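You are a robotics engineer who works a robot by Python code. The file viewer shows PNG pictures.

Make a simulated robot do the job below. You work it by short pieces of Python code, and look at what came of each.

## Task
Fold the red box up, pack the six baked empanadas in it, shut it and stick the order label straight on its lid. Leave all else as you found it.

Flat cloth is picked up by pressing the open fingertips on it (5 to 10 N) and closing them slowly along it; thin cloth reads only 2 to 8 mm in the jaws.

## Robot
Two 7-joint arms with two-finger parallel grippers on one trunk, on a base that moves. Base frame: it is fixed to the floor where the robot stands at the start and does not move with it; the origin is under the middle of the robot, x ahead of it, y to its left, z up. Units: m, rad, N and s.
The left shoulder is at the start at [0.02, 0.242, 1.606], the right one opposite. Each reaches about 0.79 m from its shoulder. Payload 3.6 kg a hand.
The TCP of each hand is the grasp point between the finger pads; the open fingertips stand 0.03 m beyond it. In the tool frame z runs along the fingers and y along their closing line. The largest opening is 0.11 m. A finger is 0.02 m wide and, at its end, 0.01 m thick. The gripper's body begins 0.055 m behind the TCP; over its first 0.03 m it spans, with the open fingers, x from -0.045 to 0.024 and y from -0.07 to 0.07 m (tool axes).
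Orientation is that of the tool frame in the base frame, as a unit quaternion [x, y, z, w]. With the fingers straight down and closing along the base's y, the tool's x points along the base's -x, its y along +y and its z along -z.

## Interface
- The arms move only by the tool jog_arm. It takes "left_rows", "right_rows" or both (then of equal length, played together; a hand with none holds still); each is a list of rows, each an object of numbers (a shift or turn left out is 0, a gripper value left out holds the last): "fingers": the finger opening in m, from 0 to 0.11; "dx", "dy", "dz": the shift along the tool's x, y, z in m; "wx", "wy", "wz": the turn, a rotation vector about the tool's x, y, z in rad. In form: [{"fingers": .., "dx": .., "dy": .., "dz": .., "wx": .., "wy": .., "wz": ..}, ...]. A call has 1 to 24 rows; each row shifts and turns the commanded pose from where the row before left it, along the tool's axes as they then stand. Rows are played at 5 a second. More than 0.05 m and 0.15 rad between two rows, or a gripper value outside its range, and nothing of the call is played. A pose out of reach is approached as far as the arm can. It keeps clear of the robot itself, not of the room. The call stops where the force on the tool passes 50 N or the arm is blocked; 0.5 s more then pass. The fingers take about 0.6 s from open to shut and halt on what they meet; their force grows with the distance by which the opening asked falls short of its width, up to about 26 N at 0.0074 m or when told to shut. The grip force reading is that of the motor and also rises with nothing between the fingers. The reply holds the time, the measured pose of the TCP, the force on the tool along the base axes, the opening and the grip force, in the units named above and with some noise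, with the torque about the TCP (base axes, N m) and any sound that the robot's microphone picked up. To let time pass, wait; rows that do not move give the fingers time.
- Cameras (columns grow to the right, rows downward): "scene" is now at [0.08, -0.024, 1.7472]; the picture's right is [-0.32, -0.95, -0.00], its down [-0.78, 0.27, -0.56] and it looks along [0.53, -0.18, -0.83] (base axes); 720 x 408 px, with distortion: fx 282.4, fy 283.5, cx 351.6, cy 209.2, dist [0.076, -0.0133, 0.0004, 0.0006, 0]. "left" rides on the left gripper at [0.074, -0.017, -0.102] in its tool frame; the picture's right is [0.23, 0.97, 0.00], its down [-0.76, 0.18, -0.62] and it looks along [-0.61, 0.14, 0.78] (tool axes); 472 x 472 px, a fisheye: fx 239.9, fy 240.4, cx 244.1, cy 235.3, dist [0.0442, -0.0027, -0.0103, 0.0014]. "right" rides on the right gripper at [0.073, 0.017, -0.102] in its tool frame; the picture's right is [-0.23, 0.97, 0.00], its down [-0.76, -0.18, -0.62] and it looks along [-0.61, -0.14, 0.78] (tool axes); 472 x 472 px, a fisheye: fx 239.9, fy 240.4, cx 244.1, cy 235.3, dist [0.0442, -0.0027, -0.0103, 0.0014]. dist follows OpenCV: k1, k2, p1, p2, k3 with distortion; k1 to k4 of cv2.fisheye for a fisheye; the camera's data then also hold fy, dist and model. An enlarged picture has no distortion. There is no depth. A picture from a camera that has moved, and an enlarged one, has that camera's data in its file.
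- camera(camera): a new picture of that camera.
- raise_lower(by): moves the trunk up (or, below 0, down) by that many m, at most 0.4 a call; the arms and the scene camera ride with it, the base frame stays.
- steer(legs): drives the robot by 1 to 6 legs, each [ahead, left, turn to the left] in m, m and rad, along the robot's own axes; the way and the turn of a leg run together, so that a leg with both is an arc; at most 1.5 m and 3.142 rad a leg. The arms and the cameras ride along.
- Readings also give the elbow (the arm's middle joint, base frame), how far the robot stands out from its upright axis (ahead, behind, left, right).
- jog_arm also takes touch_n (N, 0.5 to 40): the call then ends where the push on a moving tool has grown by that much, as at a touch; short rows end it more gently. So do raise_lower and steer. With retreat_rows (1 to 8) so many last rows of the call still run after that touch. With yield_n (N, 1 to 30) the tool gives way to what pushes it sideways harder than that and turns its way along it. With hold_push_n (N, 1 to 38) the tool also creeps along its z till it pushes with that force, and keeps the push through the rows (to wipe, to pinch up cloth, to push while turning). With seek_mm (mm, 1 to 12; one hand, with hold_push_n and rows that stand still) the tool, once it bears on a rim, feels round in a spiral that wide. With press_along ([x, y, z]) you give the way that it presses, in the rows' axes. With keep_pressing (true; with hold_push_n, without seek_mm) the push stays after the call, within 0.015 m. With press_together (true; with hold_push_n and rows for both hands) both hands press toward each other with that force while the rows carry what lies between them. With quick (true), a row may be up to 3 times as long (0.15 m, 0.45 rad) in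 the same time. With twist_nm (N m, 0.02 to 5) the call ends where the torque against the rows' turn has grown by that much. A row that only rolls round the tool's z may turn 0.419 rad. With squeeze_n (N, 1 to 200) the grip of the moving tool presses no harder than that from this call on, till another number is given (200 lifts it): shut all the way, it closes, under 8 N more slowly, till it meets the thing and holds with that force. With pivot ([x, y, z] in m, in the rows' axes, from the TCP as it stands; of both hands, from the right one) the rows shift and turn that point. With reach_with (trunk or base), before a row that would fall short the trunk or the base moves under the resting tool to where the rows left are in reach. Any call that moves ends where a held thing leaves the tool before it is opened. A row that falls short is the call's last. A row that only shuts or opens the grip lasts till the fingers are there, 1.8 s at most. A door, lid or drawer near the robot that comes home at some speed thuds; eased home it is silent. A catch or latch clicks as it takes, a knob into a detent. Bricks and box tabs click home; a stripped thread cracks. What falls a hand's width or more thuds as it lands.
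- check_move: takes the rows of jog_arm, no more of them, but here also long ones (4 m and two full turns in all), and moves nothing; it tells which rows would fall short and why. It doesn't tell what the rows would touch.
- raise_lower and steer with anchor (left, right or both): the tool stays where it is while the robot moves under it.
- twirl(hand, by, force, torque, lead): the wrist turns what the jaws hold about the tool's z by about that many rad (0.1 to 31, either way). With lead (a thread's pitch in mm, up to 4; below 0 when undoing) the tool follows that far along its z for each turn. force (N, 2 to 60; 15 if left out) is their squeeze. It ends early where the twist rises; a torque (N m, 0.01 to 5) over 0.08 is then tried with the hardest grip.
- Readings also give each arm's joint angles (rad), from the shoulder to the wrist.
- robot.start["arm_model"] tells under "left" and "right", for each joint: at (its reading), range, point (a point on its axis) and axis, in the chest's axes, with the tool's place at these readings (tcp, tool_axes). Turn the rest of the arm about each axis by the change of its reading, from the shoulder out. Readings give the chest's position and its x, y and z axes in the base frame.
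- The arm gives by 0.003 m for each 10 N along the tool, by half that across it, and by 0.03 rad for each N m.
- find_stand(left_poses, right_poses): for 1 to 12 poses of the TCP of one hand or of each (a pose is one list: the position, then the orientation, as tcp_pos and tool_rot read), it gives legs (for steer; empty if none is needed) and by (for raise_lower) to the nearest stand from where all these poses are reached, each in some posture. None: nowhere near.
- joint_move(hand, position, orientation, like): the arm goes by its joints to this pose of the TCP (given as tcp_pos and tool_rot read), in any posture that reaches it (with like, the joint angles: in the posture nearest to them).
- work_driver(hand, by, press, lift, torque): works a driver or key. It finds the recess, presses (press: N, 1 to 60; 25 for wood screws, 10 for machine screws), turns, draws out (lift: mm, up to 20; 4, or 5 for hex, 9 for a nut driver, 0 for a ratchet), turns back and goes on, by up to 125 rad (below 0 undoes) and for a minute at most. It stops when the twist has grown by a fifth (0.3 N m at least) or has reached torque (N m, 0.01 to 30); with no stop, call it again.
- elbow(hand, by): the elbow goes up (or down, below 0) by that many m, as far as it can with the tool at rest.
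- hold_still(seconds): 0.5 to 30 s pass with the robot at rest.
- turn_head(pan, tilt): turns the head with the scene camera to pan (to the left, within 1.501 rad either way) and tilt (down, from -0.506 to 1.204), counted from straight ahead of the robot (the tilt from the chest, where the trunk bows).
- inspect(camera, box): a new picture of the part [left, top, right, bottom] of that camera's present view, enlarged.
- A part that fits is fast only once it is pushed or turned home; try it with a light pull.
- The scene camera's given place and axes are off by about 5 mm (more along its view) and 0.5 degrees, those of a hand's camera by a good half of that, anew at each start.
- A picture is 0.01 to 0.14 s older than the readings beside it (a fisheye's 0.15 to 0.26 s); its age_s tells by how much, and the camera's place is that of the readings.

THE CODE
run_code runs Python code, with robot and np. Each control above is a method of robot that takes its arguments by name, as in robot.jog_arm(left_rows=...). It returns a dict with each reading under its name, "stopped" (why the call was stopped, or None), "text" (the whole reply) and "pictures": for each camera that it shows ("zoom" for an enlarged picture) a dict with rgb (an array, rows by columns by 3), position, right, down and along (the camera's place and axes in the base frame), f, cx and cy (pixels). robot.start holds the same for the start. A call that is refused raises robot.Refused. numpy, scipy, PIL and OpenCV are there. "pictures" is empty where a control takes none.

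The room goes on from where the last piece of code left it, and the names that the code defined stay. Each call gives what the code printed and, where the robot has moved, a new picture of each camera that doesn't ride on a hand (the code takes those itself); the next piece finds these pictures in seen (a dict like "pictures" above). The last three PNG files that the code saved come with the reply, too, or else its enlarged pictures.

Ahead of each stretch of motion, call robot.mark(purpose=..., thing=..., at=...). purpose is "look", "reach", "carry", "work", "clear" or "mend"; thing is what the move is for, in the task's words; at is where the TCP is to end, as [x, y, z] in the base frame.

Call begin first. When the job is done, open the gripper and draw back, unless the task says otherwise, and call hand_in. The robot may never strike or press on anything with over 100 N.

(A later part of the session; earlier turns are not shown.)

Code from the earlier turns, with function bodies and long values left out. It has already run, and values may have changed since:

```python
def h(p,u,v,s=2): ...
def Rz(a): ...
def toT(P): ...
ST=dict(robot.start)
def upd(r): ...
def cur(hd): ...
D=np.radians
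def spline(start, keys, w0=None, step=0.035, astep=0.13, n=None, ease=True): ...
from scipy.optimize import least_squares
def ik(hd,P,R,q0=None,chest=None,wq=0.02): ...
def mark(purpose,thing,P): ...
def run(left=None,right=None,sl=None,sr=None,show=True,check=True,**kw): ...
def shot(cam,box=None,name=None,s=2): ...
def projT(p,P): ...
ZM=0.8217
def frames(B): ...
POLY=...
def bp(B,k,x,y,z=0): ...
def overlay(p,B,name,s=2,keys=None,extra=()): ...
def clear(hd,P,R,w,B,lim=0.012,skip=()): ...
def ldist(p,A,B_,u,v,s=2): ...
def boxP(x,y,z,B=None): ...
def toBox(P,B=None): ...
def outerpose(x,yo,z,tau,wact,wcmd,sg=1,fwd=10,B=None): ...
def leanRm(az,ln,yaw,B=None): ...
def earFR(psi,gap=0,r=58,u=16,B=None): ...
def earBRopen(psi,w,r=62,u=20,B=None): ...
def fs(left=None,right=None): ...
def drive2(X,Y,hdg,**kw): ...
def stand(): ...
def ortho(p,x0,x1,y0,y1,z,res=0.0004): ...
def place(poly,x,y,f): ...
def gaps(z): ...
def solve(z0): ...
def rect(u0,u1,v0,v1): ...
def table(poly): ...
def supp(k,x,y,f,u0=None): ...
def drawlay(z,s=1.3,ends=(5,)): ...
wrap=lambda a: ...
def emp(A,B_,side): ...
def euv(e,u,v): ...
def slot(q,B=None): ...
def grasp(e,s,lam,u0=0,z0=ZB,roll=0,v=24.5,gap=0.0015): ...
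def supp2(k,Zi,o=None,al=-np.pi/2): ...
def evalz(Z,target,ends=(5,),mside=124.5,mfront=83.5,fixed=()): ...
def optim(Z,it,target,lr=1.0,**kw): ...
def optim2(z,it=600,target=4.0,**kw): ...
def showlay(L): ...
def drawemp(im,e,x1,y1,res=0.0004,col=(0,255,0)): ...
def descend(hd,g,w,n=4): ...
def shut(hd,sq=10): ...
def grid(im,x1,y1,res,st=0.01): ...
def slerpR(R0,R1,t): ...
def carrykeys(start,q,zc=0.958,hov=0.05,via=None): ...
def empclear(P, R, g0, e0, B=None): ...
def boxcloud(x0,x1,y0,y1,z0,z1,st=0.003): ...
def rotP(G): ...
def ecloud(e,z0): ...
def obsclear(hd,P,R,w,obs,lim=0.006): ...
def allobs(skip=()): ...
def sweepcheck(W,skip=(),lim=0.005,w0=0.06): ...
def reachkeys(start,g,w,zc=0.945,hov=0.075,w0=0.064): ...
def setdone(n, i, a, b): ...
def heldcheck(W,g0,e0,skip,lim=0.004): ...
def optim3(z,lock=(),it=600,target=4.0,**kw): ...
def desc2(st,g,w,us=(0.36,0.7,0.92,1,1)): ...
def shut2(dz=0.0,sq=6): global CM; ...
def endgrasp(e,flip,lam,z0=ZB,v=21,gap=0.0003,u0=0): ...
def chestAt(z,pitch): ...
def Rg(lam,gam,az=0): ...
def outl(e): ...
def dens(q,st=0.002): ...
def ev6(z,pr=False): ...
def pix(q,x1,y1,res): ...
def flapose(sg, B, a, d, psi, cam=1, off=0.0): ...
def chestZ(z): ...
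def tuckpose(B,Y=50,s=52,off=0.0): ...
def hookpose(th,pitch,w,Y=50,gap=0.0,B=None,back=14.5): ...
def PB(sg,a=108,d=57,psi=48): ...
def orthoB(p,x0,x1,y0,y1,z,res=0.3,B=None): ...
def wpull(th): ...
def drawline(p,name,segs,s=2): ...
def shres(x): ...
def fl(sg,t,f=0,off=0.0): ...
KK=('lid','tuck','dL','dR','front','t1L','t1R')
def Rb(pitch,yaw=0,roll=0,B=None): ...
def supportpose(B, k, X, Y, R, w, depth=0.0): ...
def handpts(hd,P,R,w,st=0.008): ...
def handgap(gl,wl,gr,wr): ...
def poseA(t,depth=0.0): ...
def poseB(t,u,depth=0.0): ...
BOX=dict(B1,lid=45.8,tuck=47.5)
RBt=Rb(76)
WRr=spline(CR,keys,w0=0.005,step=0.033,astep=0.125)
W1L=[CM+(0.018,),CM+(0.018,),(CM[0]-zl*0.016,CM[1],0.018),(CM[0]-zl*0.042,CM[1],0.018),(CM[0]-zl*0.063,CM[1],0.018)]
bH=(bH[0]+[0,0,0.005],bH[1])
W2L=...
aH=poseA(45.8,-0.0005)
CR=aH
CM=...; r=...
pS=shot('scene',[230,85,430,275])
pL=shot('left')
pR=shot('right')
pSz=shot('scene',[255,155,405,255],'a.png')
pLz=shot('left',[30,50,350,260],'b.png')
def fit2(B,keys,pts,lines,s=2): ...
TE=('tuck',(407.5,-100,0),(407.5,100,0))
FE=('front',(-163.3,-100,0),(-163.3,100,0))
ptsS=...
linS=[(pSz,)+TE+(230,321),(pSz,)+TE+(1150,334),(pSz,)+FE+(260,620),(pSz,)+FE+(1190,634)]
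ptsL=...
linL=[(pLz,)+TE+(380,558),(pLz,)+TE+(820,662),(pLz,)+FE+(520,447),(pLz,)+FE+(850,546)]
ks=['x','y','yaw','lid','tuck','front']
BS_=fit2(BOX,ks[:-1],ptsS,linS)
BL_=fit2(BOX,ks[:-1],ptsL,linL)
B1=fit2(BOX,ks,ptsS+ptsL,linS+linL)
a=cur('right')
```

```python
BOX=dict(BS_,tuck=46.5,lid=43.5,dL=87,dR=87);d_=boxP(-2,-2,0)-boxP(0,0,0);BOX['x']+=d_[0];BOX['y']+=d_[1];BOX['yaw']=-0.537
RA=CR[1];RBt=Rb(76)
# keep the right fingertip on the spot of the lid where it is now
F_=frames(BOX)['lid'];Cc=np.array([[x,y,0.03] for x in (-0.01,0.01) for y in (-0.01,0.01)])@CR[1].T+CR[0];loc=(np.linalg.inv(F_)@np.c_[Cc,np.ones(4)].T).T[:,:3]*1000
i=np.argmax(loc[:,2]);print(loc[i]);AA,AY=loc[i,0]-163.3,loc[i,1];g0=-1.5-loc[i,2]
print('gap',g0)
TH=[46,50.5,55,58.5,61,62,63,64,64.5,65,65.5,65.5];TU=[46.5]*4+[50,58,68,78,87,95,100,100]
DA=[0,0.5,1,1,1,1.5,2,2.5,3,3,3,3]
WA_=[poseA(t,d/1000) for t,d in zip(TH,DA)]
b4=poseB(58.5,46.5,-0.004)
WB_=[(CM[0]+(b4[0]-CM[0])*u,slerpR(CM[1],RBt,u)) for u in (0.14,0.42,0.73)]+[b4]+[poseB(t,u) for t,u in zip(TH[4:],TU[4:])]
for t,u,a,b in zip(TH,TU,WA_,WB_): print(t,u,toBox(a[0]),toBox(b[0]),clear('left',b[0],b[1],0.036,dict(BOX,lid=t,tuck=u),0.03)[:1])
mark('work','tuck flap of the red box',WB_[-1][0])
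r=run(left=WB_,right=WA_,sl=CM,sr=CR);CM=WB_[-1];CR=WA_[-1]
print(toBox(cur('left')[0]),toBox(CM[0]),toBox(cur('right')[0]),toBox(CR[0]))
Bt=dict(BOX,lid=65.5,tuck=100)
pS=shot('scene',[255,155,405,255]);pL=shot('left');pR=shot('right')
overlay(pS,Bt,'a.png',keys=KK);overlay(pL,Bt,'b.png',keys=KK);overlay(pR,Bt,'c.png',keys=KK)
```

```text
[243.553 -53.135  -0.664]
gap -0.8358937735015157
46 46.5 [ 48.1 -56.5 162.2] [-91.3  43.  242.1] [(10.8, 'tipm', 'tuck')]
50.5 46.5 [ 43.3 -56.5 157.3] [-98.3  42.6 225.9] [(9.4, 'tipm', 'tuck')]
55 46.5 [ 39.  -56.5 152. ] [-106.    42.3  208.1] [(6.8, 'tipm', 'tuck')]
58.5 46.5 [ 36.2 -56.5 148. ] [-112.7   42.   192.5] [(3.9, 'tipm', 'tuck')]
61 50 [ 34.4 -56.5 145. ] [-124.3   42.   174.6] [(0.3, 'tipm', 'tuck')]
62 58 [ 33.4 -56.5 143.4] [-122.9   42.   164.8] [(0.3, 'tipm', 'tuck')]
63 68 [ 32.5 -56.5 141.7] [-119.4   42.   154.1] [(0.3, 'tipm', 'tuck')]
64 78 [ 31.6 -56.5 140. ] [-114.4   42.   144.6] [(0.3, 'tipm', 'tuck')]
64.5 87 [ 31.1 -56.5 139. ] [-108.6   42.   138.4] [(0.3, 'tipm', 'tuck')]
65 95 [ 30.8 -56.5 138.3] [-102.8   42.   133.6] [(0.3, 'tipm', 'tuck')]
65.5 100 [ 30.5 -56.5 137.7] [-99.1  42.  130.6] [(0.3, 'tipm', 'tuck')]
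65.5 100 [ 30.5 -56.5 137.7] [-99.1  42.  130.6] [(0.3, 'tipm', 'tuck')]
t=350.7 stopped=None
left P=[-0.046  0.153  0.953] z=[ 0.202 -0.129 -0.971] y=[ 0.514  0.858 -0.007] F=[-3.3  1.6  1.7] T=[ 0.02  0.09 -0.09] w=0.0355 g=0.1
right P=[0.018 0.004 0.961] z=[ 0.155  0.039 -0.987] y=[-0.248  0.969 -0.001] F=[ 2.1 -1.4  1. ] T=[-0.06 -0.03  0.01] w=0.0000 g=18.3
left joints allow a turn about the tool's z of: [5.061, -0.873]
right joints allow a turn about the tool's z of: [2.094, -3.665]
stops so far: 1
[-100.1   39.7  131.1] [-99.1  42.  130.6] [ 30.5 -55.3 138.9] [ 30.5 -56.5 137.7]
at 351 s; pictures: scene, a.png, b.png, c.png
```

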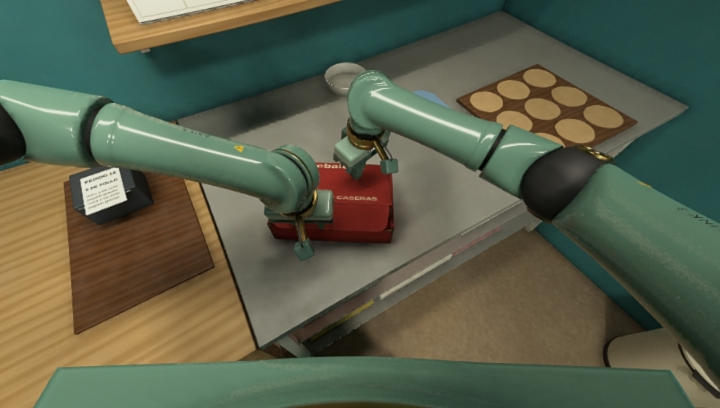

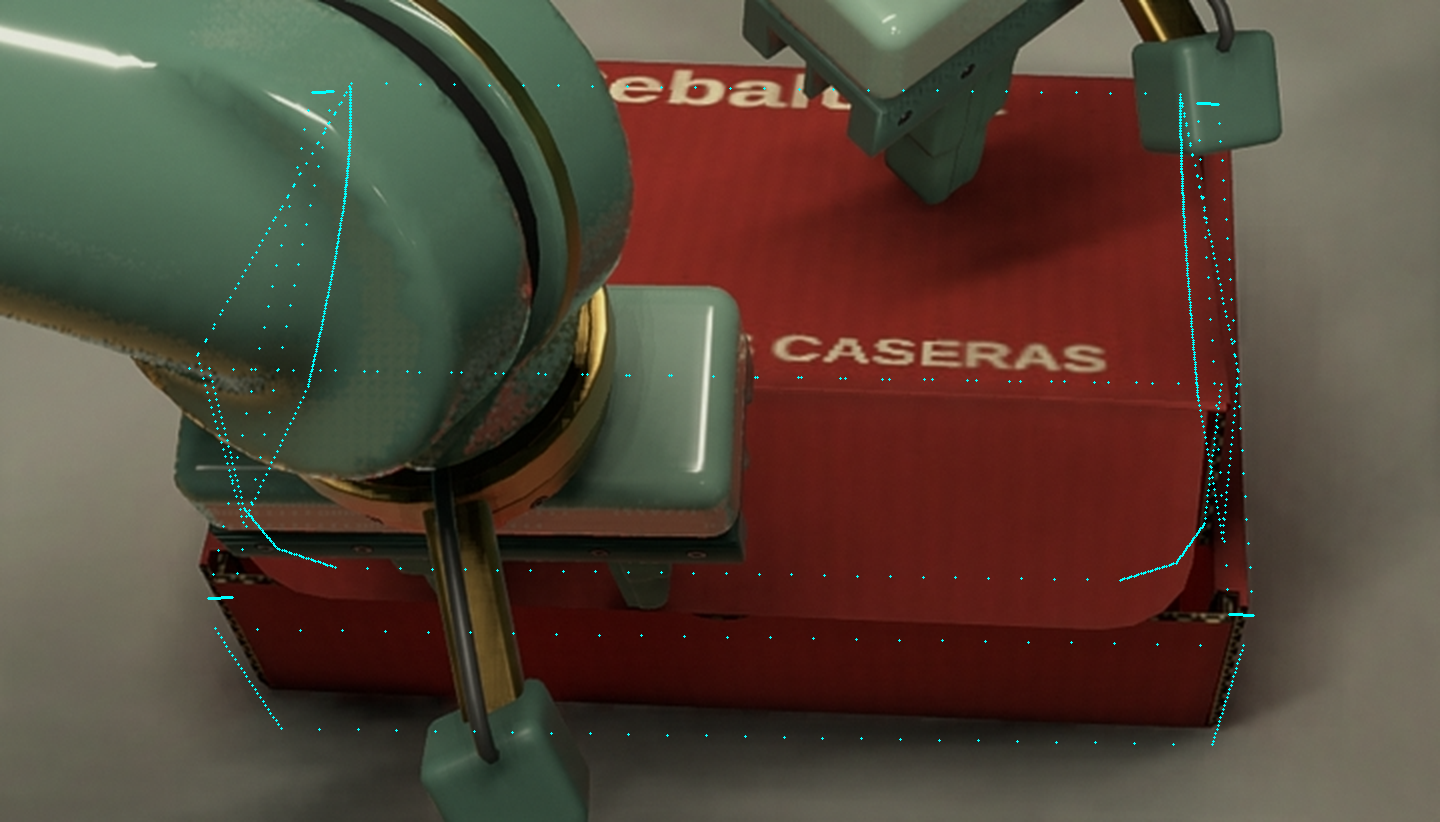

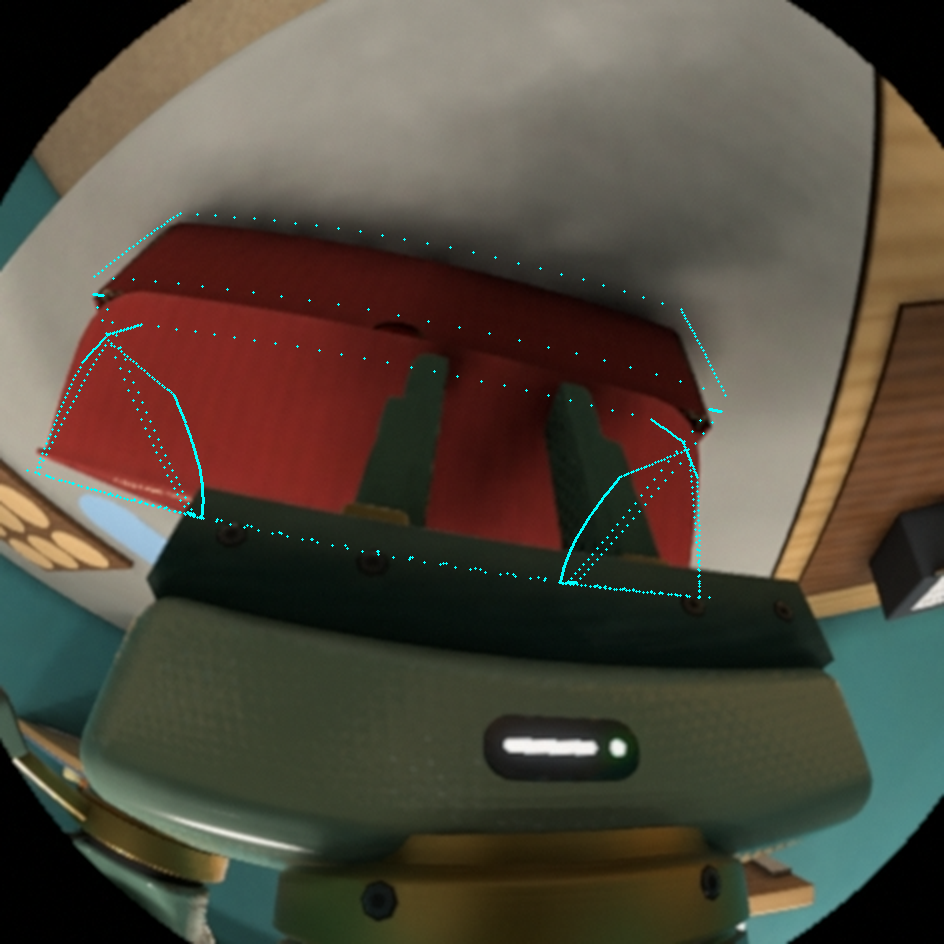

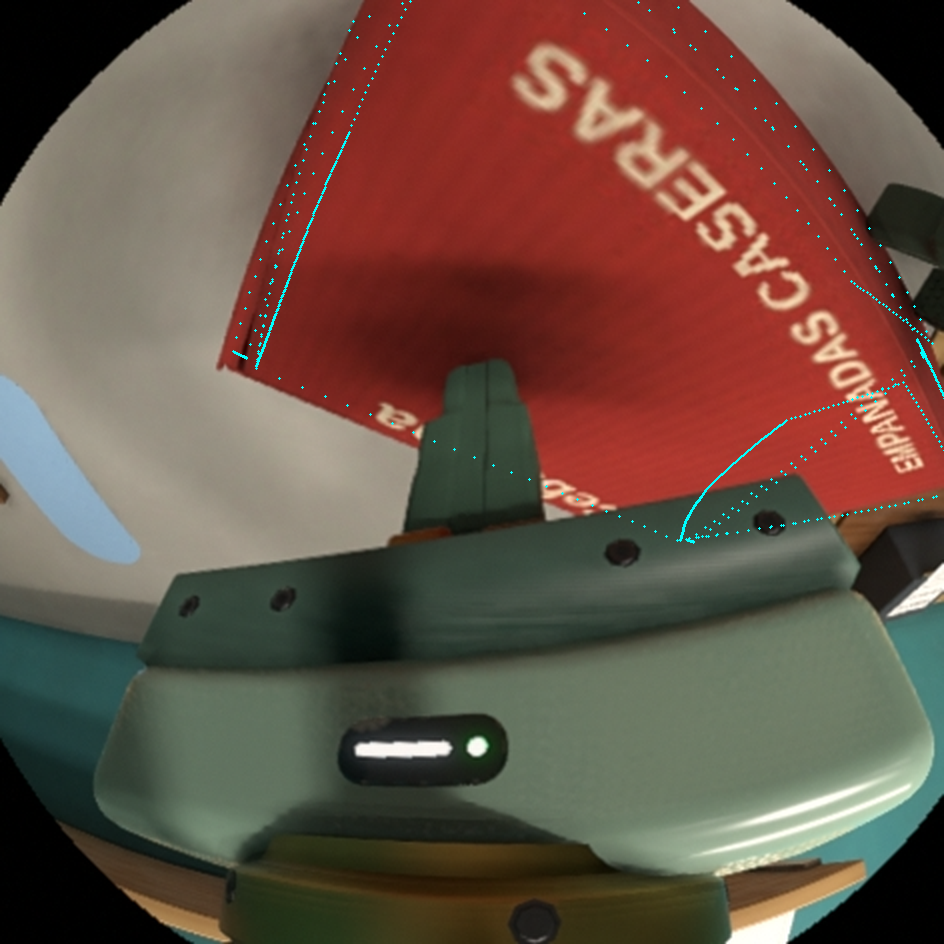

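```python
pSz=shot('scene',[335,185,405,250],'a.png')
pLz=shot('left',[15,100,135,240],'b.png')
pLz2=shot('left',[270,140,380,250],'c.png')
```

```text
at 351 s; pictures: a.png, b.png, c.png
```

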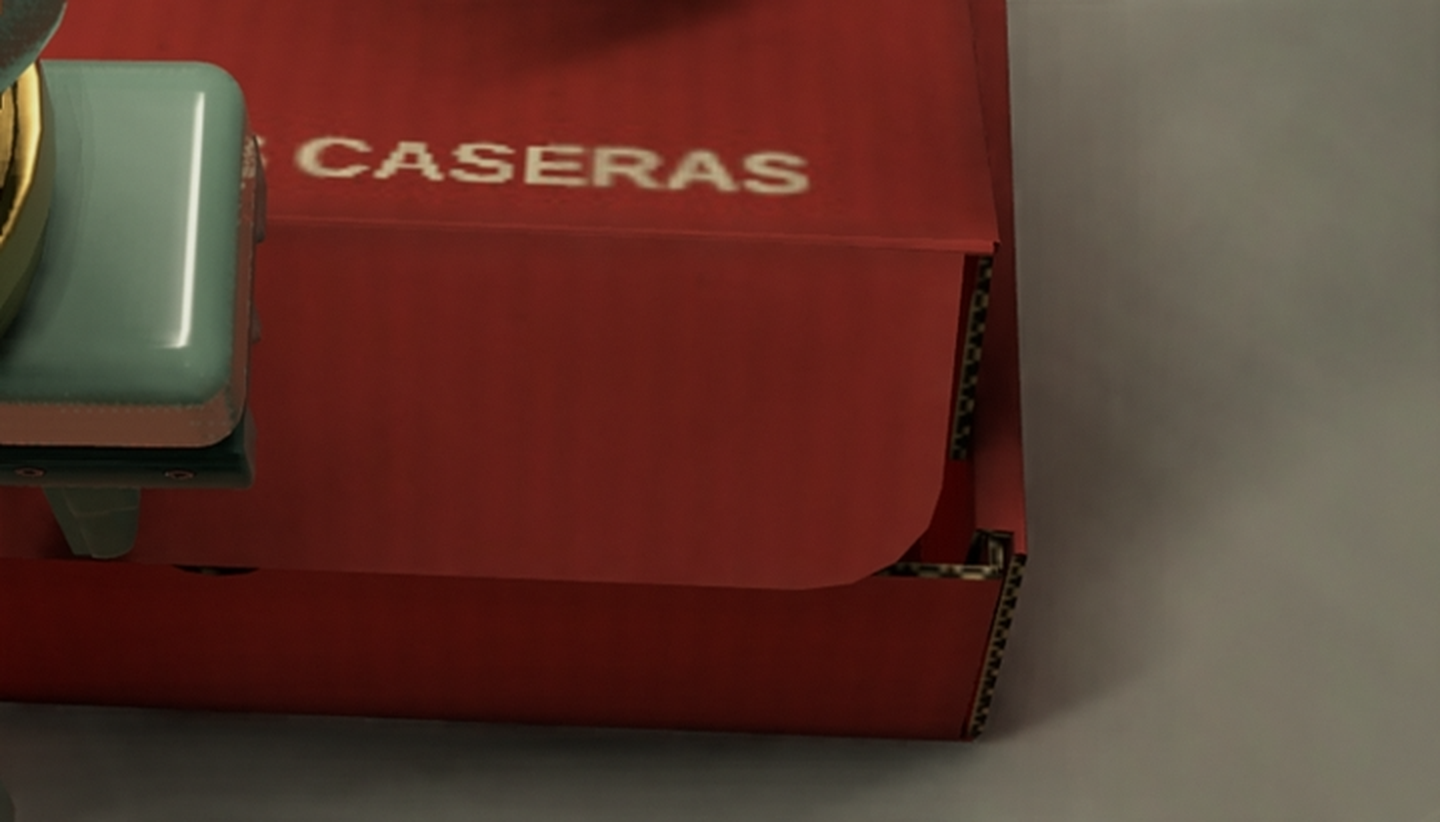

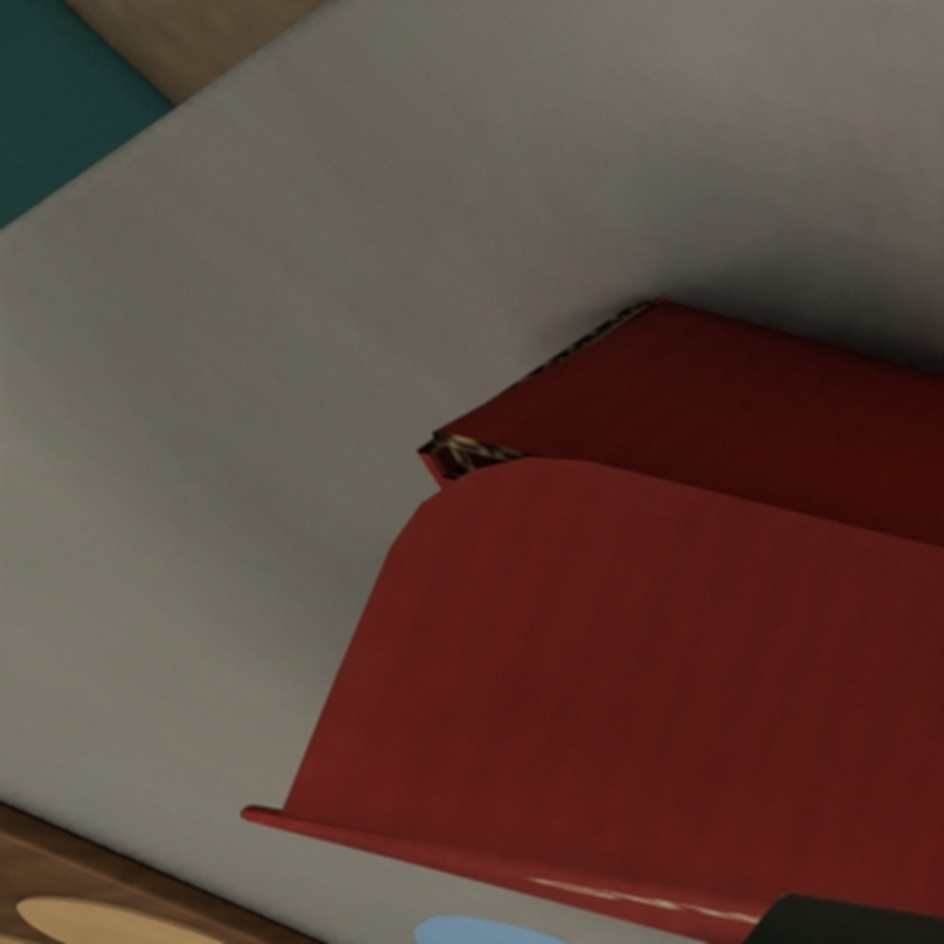

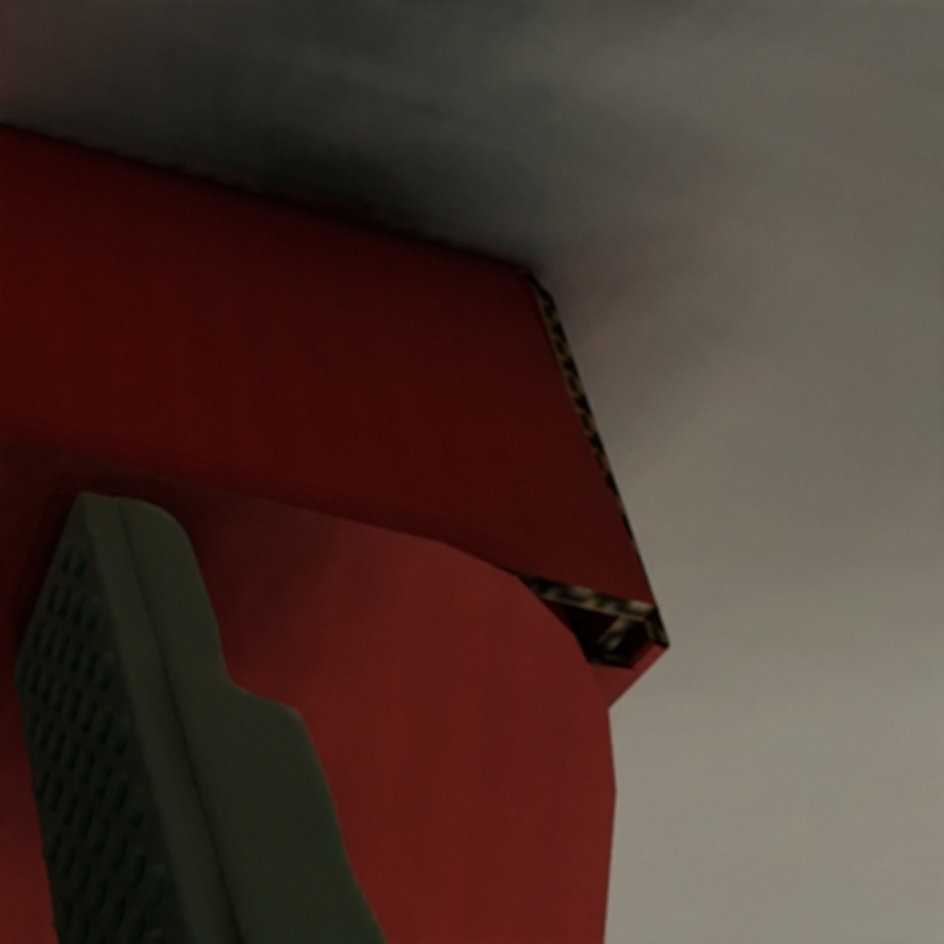

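```python
TEo=('tuck',(407.5,-100,-1.5),(407.5,100,-1.5));LH=('lid',(163.3,-100,-1.5),(163.3,100,-1.5));FB=('front',(-90.6,-100,-1.5),(-90.6,100,-1.5));TH_=('lid',(341,-100,-1.5),(341,100,-1.5))
ptsS=[(pSz,'sR',-92.5,-211.3,-1.5,1026,554),(pSz,'dR',312.5,-190,0,960,460),(pSz,'lid',341,-126.7,-1.5,998,243),(pS,'sL',-92.5,211.3,-1.5,199,565),(pSz,'sR',-92.5,-138,-1.5,979,738)]
linS=[(pSz,)+TEo+(790,590),(pSz,)+TEo+(10,559),(pSz,)+FE+(940,571),(pS,)+LH+(620,61),(pS,)+LH+(1120,78),(pS,)+FB+(300,690),(pS,)+FB+(1180,726)]
ptsL=[(pLz,'sR',-92.5,-211.3,-1.5,417,451),(pLz2,'sL',-92.5,211.3,-1.5,669,646),(pLz,'lid',341,-126.7,-1.5,242,814)]
linL=[(pLz,)+TEo+(600,463),(pLz,)+TEo+(940,547),(pLz2,)+TEo+(440,542),(pLz2,)+TEo+(200,484),(pLz,)+FE+(500,452),(pLz2,)+FE+(600,601),(pLz,)+FB+(700,311),(pLz2,)+FB+(480,254)]
B0=dict(BOX,lid=69,tuck=88,dL=89,dR=89)
BS_=fit2(B0,['x','y','yaw','lid','tuck'],ptsS,linS);BL_=fit2(B0,['x','y','yaw','lid','tuck'],ptsL,linL)
BS2=fit2(B0,['x','y','yaw','lid','tuck','front'],ptsS,linS);BL2=fit2(B0,['x','y','yaw','lid','tuck','front'],ptsL,linL)
for b in (BS_,BL_,BS2,BL2):
    a=cur('right');l=cur('left')
    print(toBox([b['x'],b['y'],ZM]),'E',toBox(bp(b,'tuck',407.5,0,0),b),'front',toBox(bp(b,'front',-163.3,0,0),b),clear('right',a[0],a[1],0,b,0.01)[:1],clear('left',l[0],l[1],0.036,b,0.01)[:3])
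r=upd(robot.hold_still(seconds=0.6)) if False else None
```

```text
{'x': 0.0285, 'y': 0.0624, 'yaw': -0.5629, 'lid': 70.1665, 'tuck': 85.4912} res mm [ 0.6  0.5 -1.  -1.1 -0.6  0.4  0.4  0.8  0.5  1.1  0.  -0.  -0.9  2.   2.2 -0.5 -0.5]
{'x': 0.0274, 'y': 0.0594, 'yaw': -0.5666, 'lid': 69.1419, 'tuck': 81.5665} res mm [-2.9 -1.7 -1.4 -0.5  3.6  1.9  0.  -0.1  0.1 -0.  -1.  -0.7 -0.6  0.3]
{'x': 0.0284, 'y': 0.0624, 'yaw': -0.5638, 'lid': 70.0731, 'tuck': 85.4613, 'front': 86.3016} res mm [ 0.5  0.7 -1.  -1.  -0.5  0.4  0.4  0.8  0.5  1.3 -0.   0.   0.   2.   2.1 -0.5 -0.7]
{'x': 0.0273, 'y': 0.0597, 'yaw': -0.5662, 'lid': 69.1153, 'tuck': 81.9527, 'front': 86.3298} res mm [-2.9 -2.  -1.1 -0.7  3.5  1.8  0.  -0.1  0.  -0.  -0.1  0.1 -0.8  0. ]
[ 9.9 -0.1  0. ] E [-102.     0.    77.5] front [-96.6  -0.   72.5] [(1.7, 'tipp', 'lid')] [(3.0, 'tipm', 'tuck'), (3.6, 'tipp', 'tuck')]
[10.5 -3.3  0. ] E [-105.9    0.    83.1] front [-96.6   0.   72.5] [(0.4, 'tipp', 'lid')] [(0.5, 'tipm', 'tuck'), (0.6, 'tipp', 'tuck')]
[ 9.8 -0.2  0. ] E [-102.     0.    77.8] front [-95.3   0.   72.5] [(1.5, 'tipp', 'lid')] [(2.7, 'tipm', 'tuck'), (3.4, 'tipp', 'tuck')]
[10.2 -3.1  0. ] E [-105.5   -0.    83. ] front [-95.3   0.   72.6] [(0.5, 'tipp', 'lid')] [(0.6, 'tipm', 'tuck'), (0.6, 'tipp', 'tuck')]
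at 351 s; pictures: none, as the robot has not moved
```

```python
BOX=dict(BL_,x=0.028,y=0.061,yaw=-0.565,lid=69.5,tuck=83)
def bv(x,y,z): return boxP(x,y,z)-boxP(0,0,0)
dB=[(1,0,2.5),(4,0,4),(8,0,3.5),(12,0,2.7),(15,0,2.2),(16,0,2),(16,0,2)]
dA=[(-0.5,0,-0.7),(-1,0,-1.2),(-1.3,0,-1.2),(-1.5,0,-1.2),(-1.5,0,-1.2),(-1.5,0,-1.2),(-1.5,0,-1.2)]
RB2=Rb(76)
WB_=[(CM[0]+bv(*d),slerpR(CM[1],RB2,min(1,(i+1)/4))) for i,d in enumerate(dB)];WA_=[(CR[0]+bv(*d),CR[1]) for d in dA]
mark('work','tuck flap of the red box',WB_[-1][0])
r=run(left=WB_,right=WA_,sl=CM,sr=CR);CM=WB_[-1];CR=WA_[-1]
print(toBox(cur('left')[0]),toBox(CM[0]),toBox(cur('right')[0]),toBox(CR[0]))
Bt=dict(BOX,lid=68,tuck=99)
pS=shot('scene',[255,155,405,255]);pL=shot('left');pR=shot('right')
overlay(pS,Bt,'a.png',keys=KK);overlay(pL,Bt,'b.png',keys=KK)
pSz=shot('scene',[335,185,405,250],'c.png')
```

```text
t=352.3 stopped=None
left P=[-0.03   0.145  0.953] z=[ 0.203 -0.126 -0.971] y=[0.533 0.846 0.002] F=[-2.2  3.   1.1] T=[ 0.07  0.09 -0.08] w=0.0351 g=0.0
right P=[0.016 0.007 0.958] z=[ 0.155  0.039 -0.987] y=[-0.248  0.969 -0.001] F=[ 1.3 -1.   0. ] T=[-0.02 -0.03  0.  ] w=0.0000 g=18.6
left joints allow a turn about the tool's z of: [5.061, -1.047]
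right joints allow a turn about the tool's z of: [2.094, -3.665]
stops so far: 1
[-93.8  40.2 131.7] [-94.5  40.5 132.6] [ 18.6 -52.3 136.6] [ 20.3 -54.3 136.5]
at 352 s; pictures: scene, a.png, b.png, c.png
```

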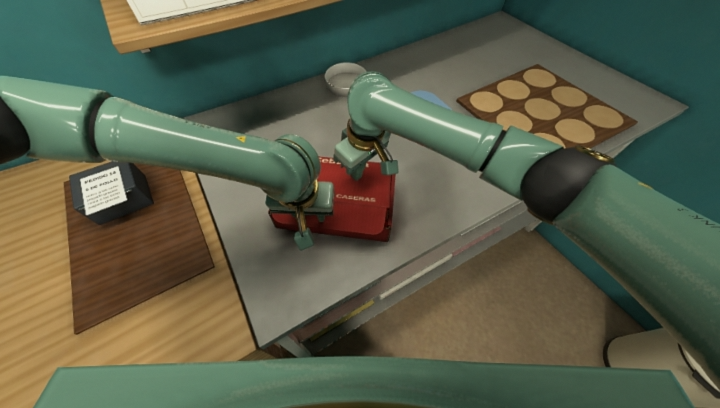

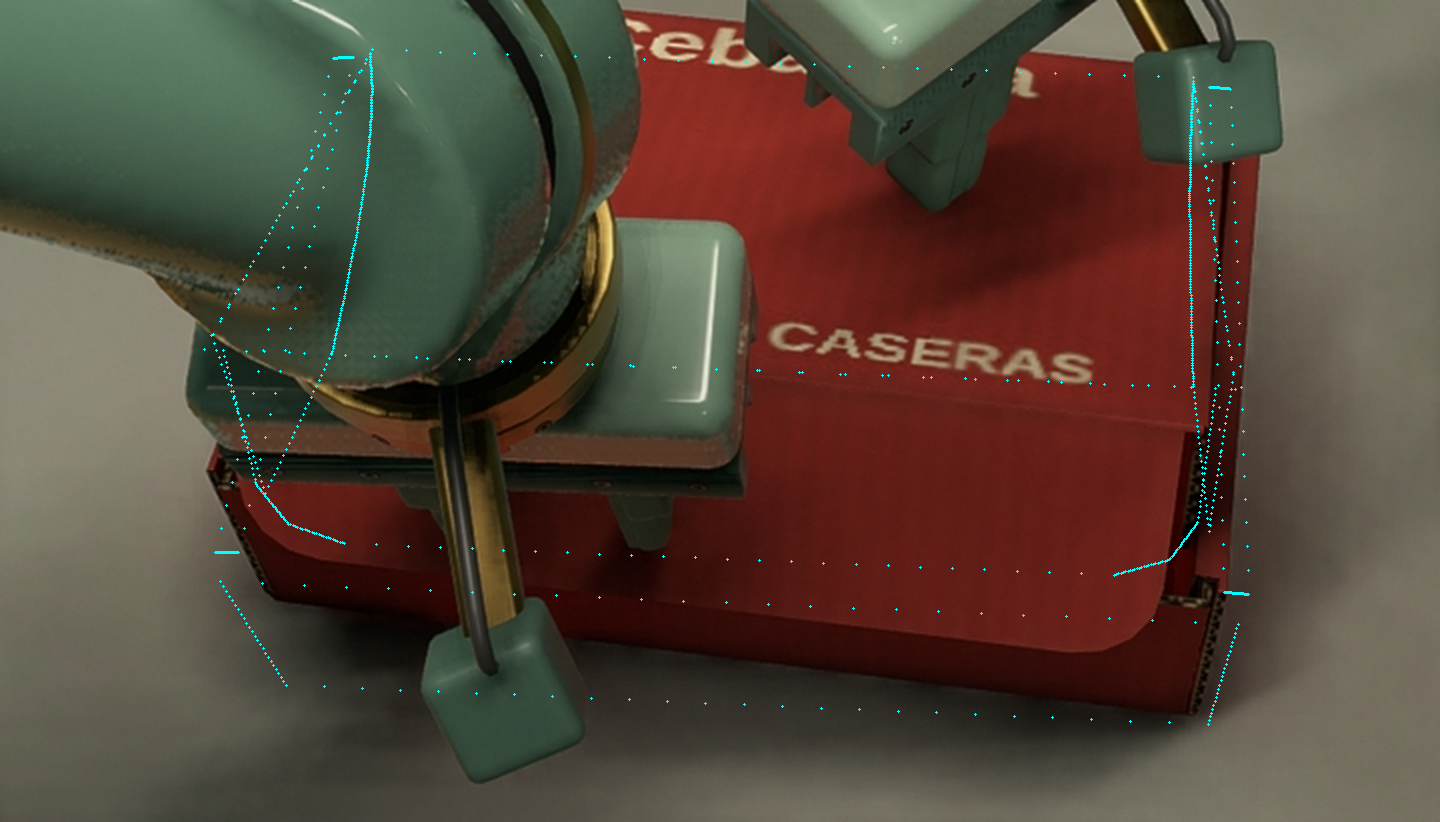

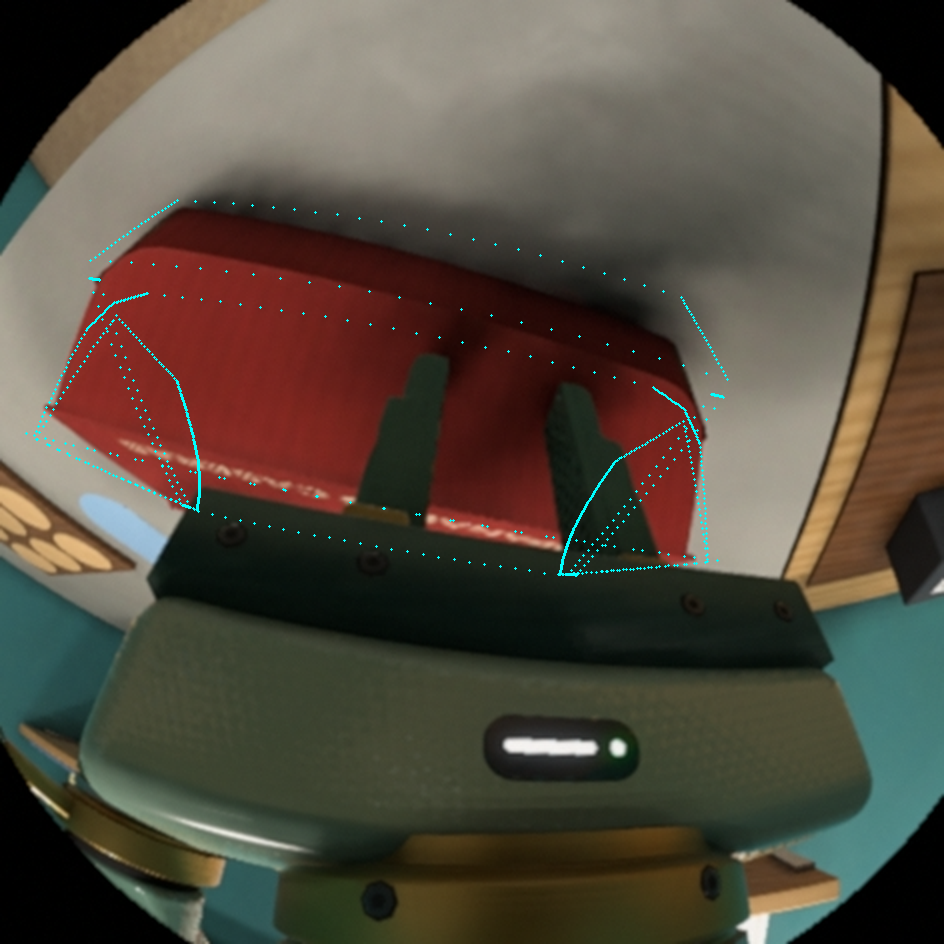

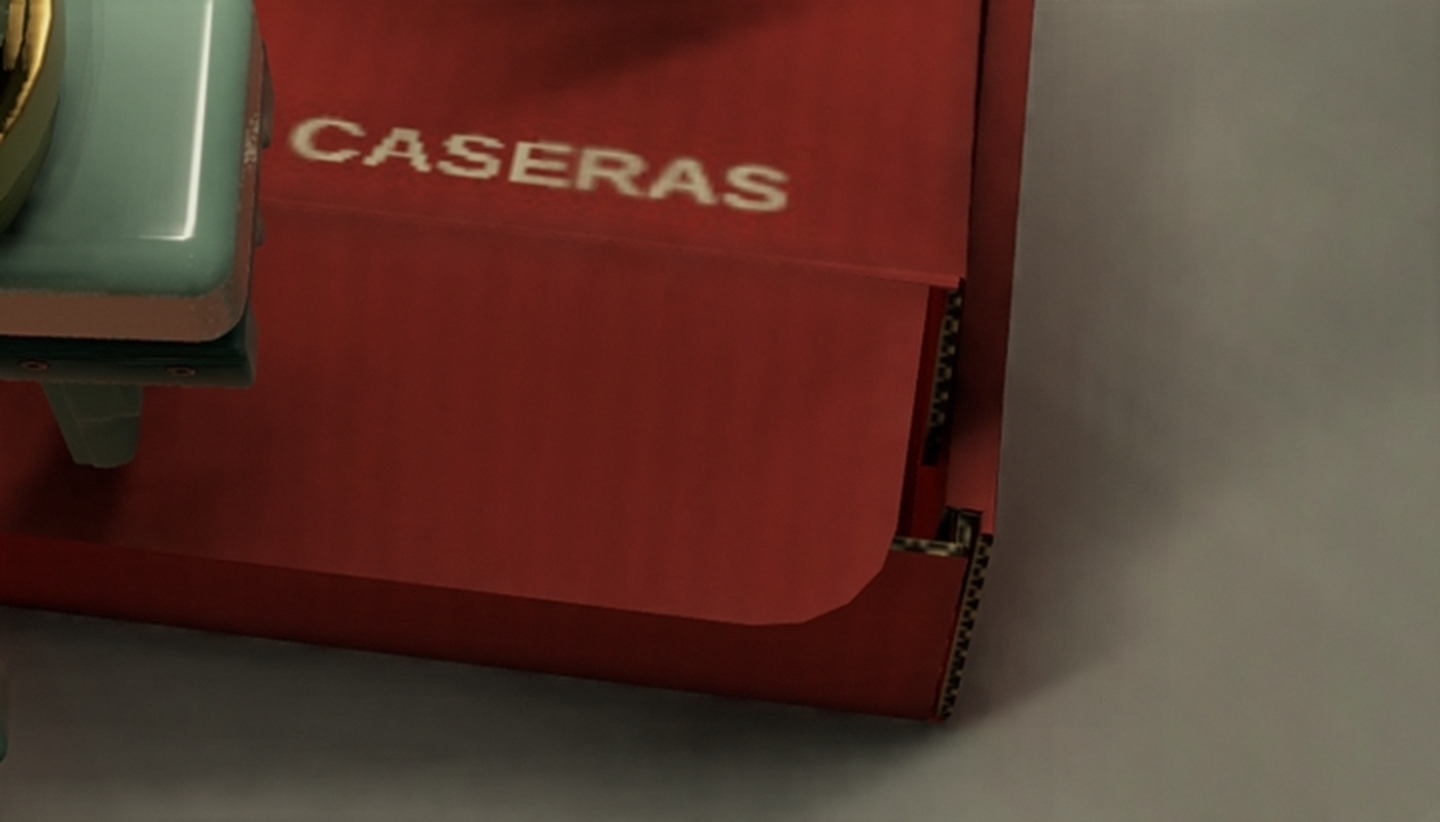

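```python
ptsS=[(pSz,'sR',-92.5,-211.3,-1.5,994,535),(pSz,'dR',312.5,-190,0,932,465),(pSz,'lid',341,-126.7,-1.5,965,278),(pS,'sL',-92.5,211.3,-1.5,206,471),(pSz,'sR',-92.5,-138,-1.5,950,719)]
linS=[(pSz,)+TEo+(760,625),(pSz,)+TEo+(10,534),(pSz,)+FE+(920,545),(pS,)+LH+(640,11),(pS,)+LH+(1110,57),(pS,)+FB+(300,602),(pS,)+FB+(1170,712)]
B1=fit2(dict(BOX,lid=74,tuck=80,yaw=-0.62),['x','y','yaw','lid','tuck'],ptsS,linS)
print(toBox([B1['x'],B1['y'],ZM]),'E',toBox(bp(B1,'tuck',407.5,0,0),B1))
BOX=dict(B1,dL=89,dR=89)
print(toBox(cur('left')[0]),toBox(cur('right')[0]))
def Rc(pitch,B=None):   # closing line in the box's X-Z plane, camera to the left
    B=B or BOX;b=Rz(B['yaw'])@np.array([-np.cos(D(pitch)),0,np.sin(D(pitch))]);x=Rz(B['yaw'])@np.array([0,1,0.]);return np.array([x,np.cross(-b,x),-b]).T
RA2=Rb(82,32)
def stoppose(Y,ztip=56,gap=0.0,R=None,B=None):
    B=B or BOX;R=RA2 if R is None else R
    for X in np.arange(125,90,-0.25):
        P=boxP(X,Y,ztip,B)-0.03*R[:,2]
        c=[c for c in clear('right',P,R,0.0,B,0.03,skip=[k for k in POLY if k not in ('lid','back')]) if c[1][:3] in ('tip','fin')]
        if c and c[0][0]<=gap*1000: return P,R
sp=stoppose(-25);print(toBox(sp[0]))
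for t in (50,55,60,66,74): print(t,[c for c in clear('right',sp[0],sp[1],0,dict(BOX,lid=t),0.03) if c[1][:3] not in ('tip','fin')][:2])
for by in (0,-0.08,-0.12,-0.15):
    ch=chestZ(1.287+by);q,e,el=ik('right',sp[0]+bv(12,0,0),sp[1],None,ch);ql,el_,ell=ik('left',boxP(-60,15,125),Rc(65),np.array([1.824,0.522,-1.878,2.091,1.803,-1.548,0.5]),ch)
    print(by,q,round(e,4),el,'|',ql,round(el_,4),ell)
```

```text
{'x': 0.0405, 'y': 0.0507, 'yaw': -0.6553, 'lid': 74.1667, 'tuck': 75.5014} res mm [ 0.4  0.2 -0.6 -1.2 -0.6  0.4  0.4  0.6  0.3  1.  -0.1  0.1 -0.8  2.1  1.5 -0.9 -0.3]
[16. -2.  0.] E [-112.2   -0.    69.1]
[-113.2   32.2  131.7] [  7.1 -49.9 136.6]
[106.2 -27.2  85.7]
50 [(-0.9, 'cam', 'lid'), (10.2, 'body', 'lid')]
55 [(8.9, 'cam', 'lid'), (17.4, 'body', 'lid')]
60 [(20.3, 'cam', 'lid'), (24.3, 'body', 'lid')]
66 []
74 []
0 [ 1.281 -0.275 -1.296  0.196  1.462 -1.252  0.413] 0.0235 [-0.221  0.002  1.189] | [ 1.524  0.39  -1.974  1.817  1.23  -1.323  0.365] 0.0 [0.027 0.397 1.238]
-0.08 [ 1.448 -0.201 -1.209  0.432  1.54  -1.617  0.666] 0.0001 [-0.196 -0.038  1.132] | [ 1.748  0.449 -1.884  2.03   1.437 -1.51   0.461] 0.0 [0.056 0.399 1.202]
-0.12 [ 1.491 -0.082 -1.176  0.738  1.606 -1.815  0.896] 0.0 [-0.195 -0.081  1.091] | [ 1.872  0.466 -1.837  2.108  1.561 -1.582  0.503] 0.0 [0.068 0.398 1.187]
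-0.15 [ 1.549 -0.035 -1.169  0.868  1.684 -1.925  1.016] 0.0 [-0.191 -0.1    1.068] | [ 1.971  0.475 -1.801  2.153  1.662 -1.625  0.529] 0.0 [0.074 0.397 1.177]
at 352 s; pictures: none, as the robot has not moved
```

```python
dB=[(-4,0,4),(-11,0,13),(-19,-2,27),(-24,-4,45),(-24,-7,65),(-20,-10,82)]
dA=[(0.5,0,3),(2,0,8),(6,2,15),(13,5,21),(21,8,24),(27,10,24)]
WB_=[(CM[0]+bv(*d),slerpR(CM[1],Rc(65),u)) for d,u in zip(dB,(0,0,0.02,0.07,0.15,0.24))];WA_=[(CR[0]+bv(*d),slerpR(CR[1],RA2,u)) for d,u in zip(dA,(0,0,0.1,0.3,0.55,0.8))]
mark('mend','lid of the red box',WB_[-1][0])
r=run(left=WB_,right=WA_,sl=CM,sr=CR);CM=WB_[-1];CR=WA_[-1]
print(toBox(cur('left')[0]),toBox(CM[0]),toBox(cur('right')[0]),toBox(CR[0]))
pS=shot('scene',[255,145,415,255],'a.png');pL=shot('left',None,'b.png');pR=shot('right',None,'c.png')
```

```text
t=353.9 stopped=None
left P=[-0.052  0.149  1.036] z=[ 0.255 -0.138 -0.957] y=[0.803 0.582 0.13 ] F=[1.3 0.9 0. ] T=[-0.04  0.   -0.03] w=0.0355 g=0.1
right P=[ 0.044 -0.003  0.982] z=[ 0.144 -0.002 -0.99 ] y=[0.028 1.    0.002] F=[-0.   0.2 -0.5] T=[ 0.01 -0.02 -0.01] w=0.0000 g=18.4
left joints allow a turn about the tool's z of: [4.712, -1.222]
right joints allow a turn about the tool's z of: [1.92, -4.014]
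stops so far: 1
[-133.1   21.6  214.3] [-133.9   22.4  214.6] [ 35.6 -40.7 159.8] [ 36.  -41.7 160.5]
at 354 s; pictures: scene, a.png, b.png, c.png
```

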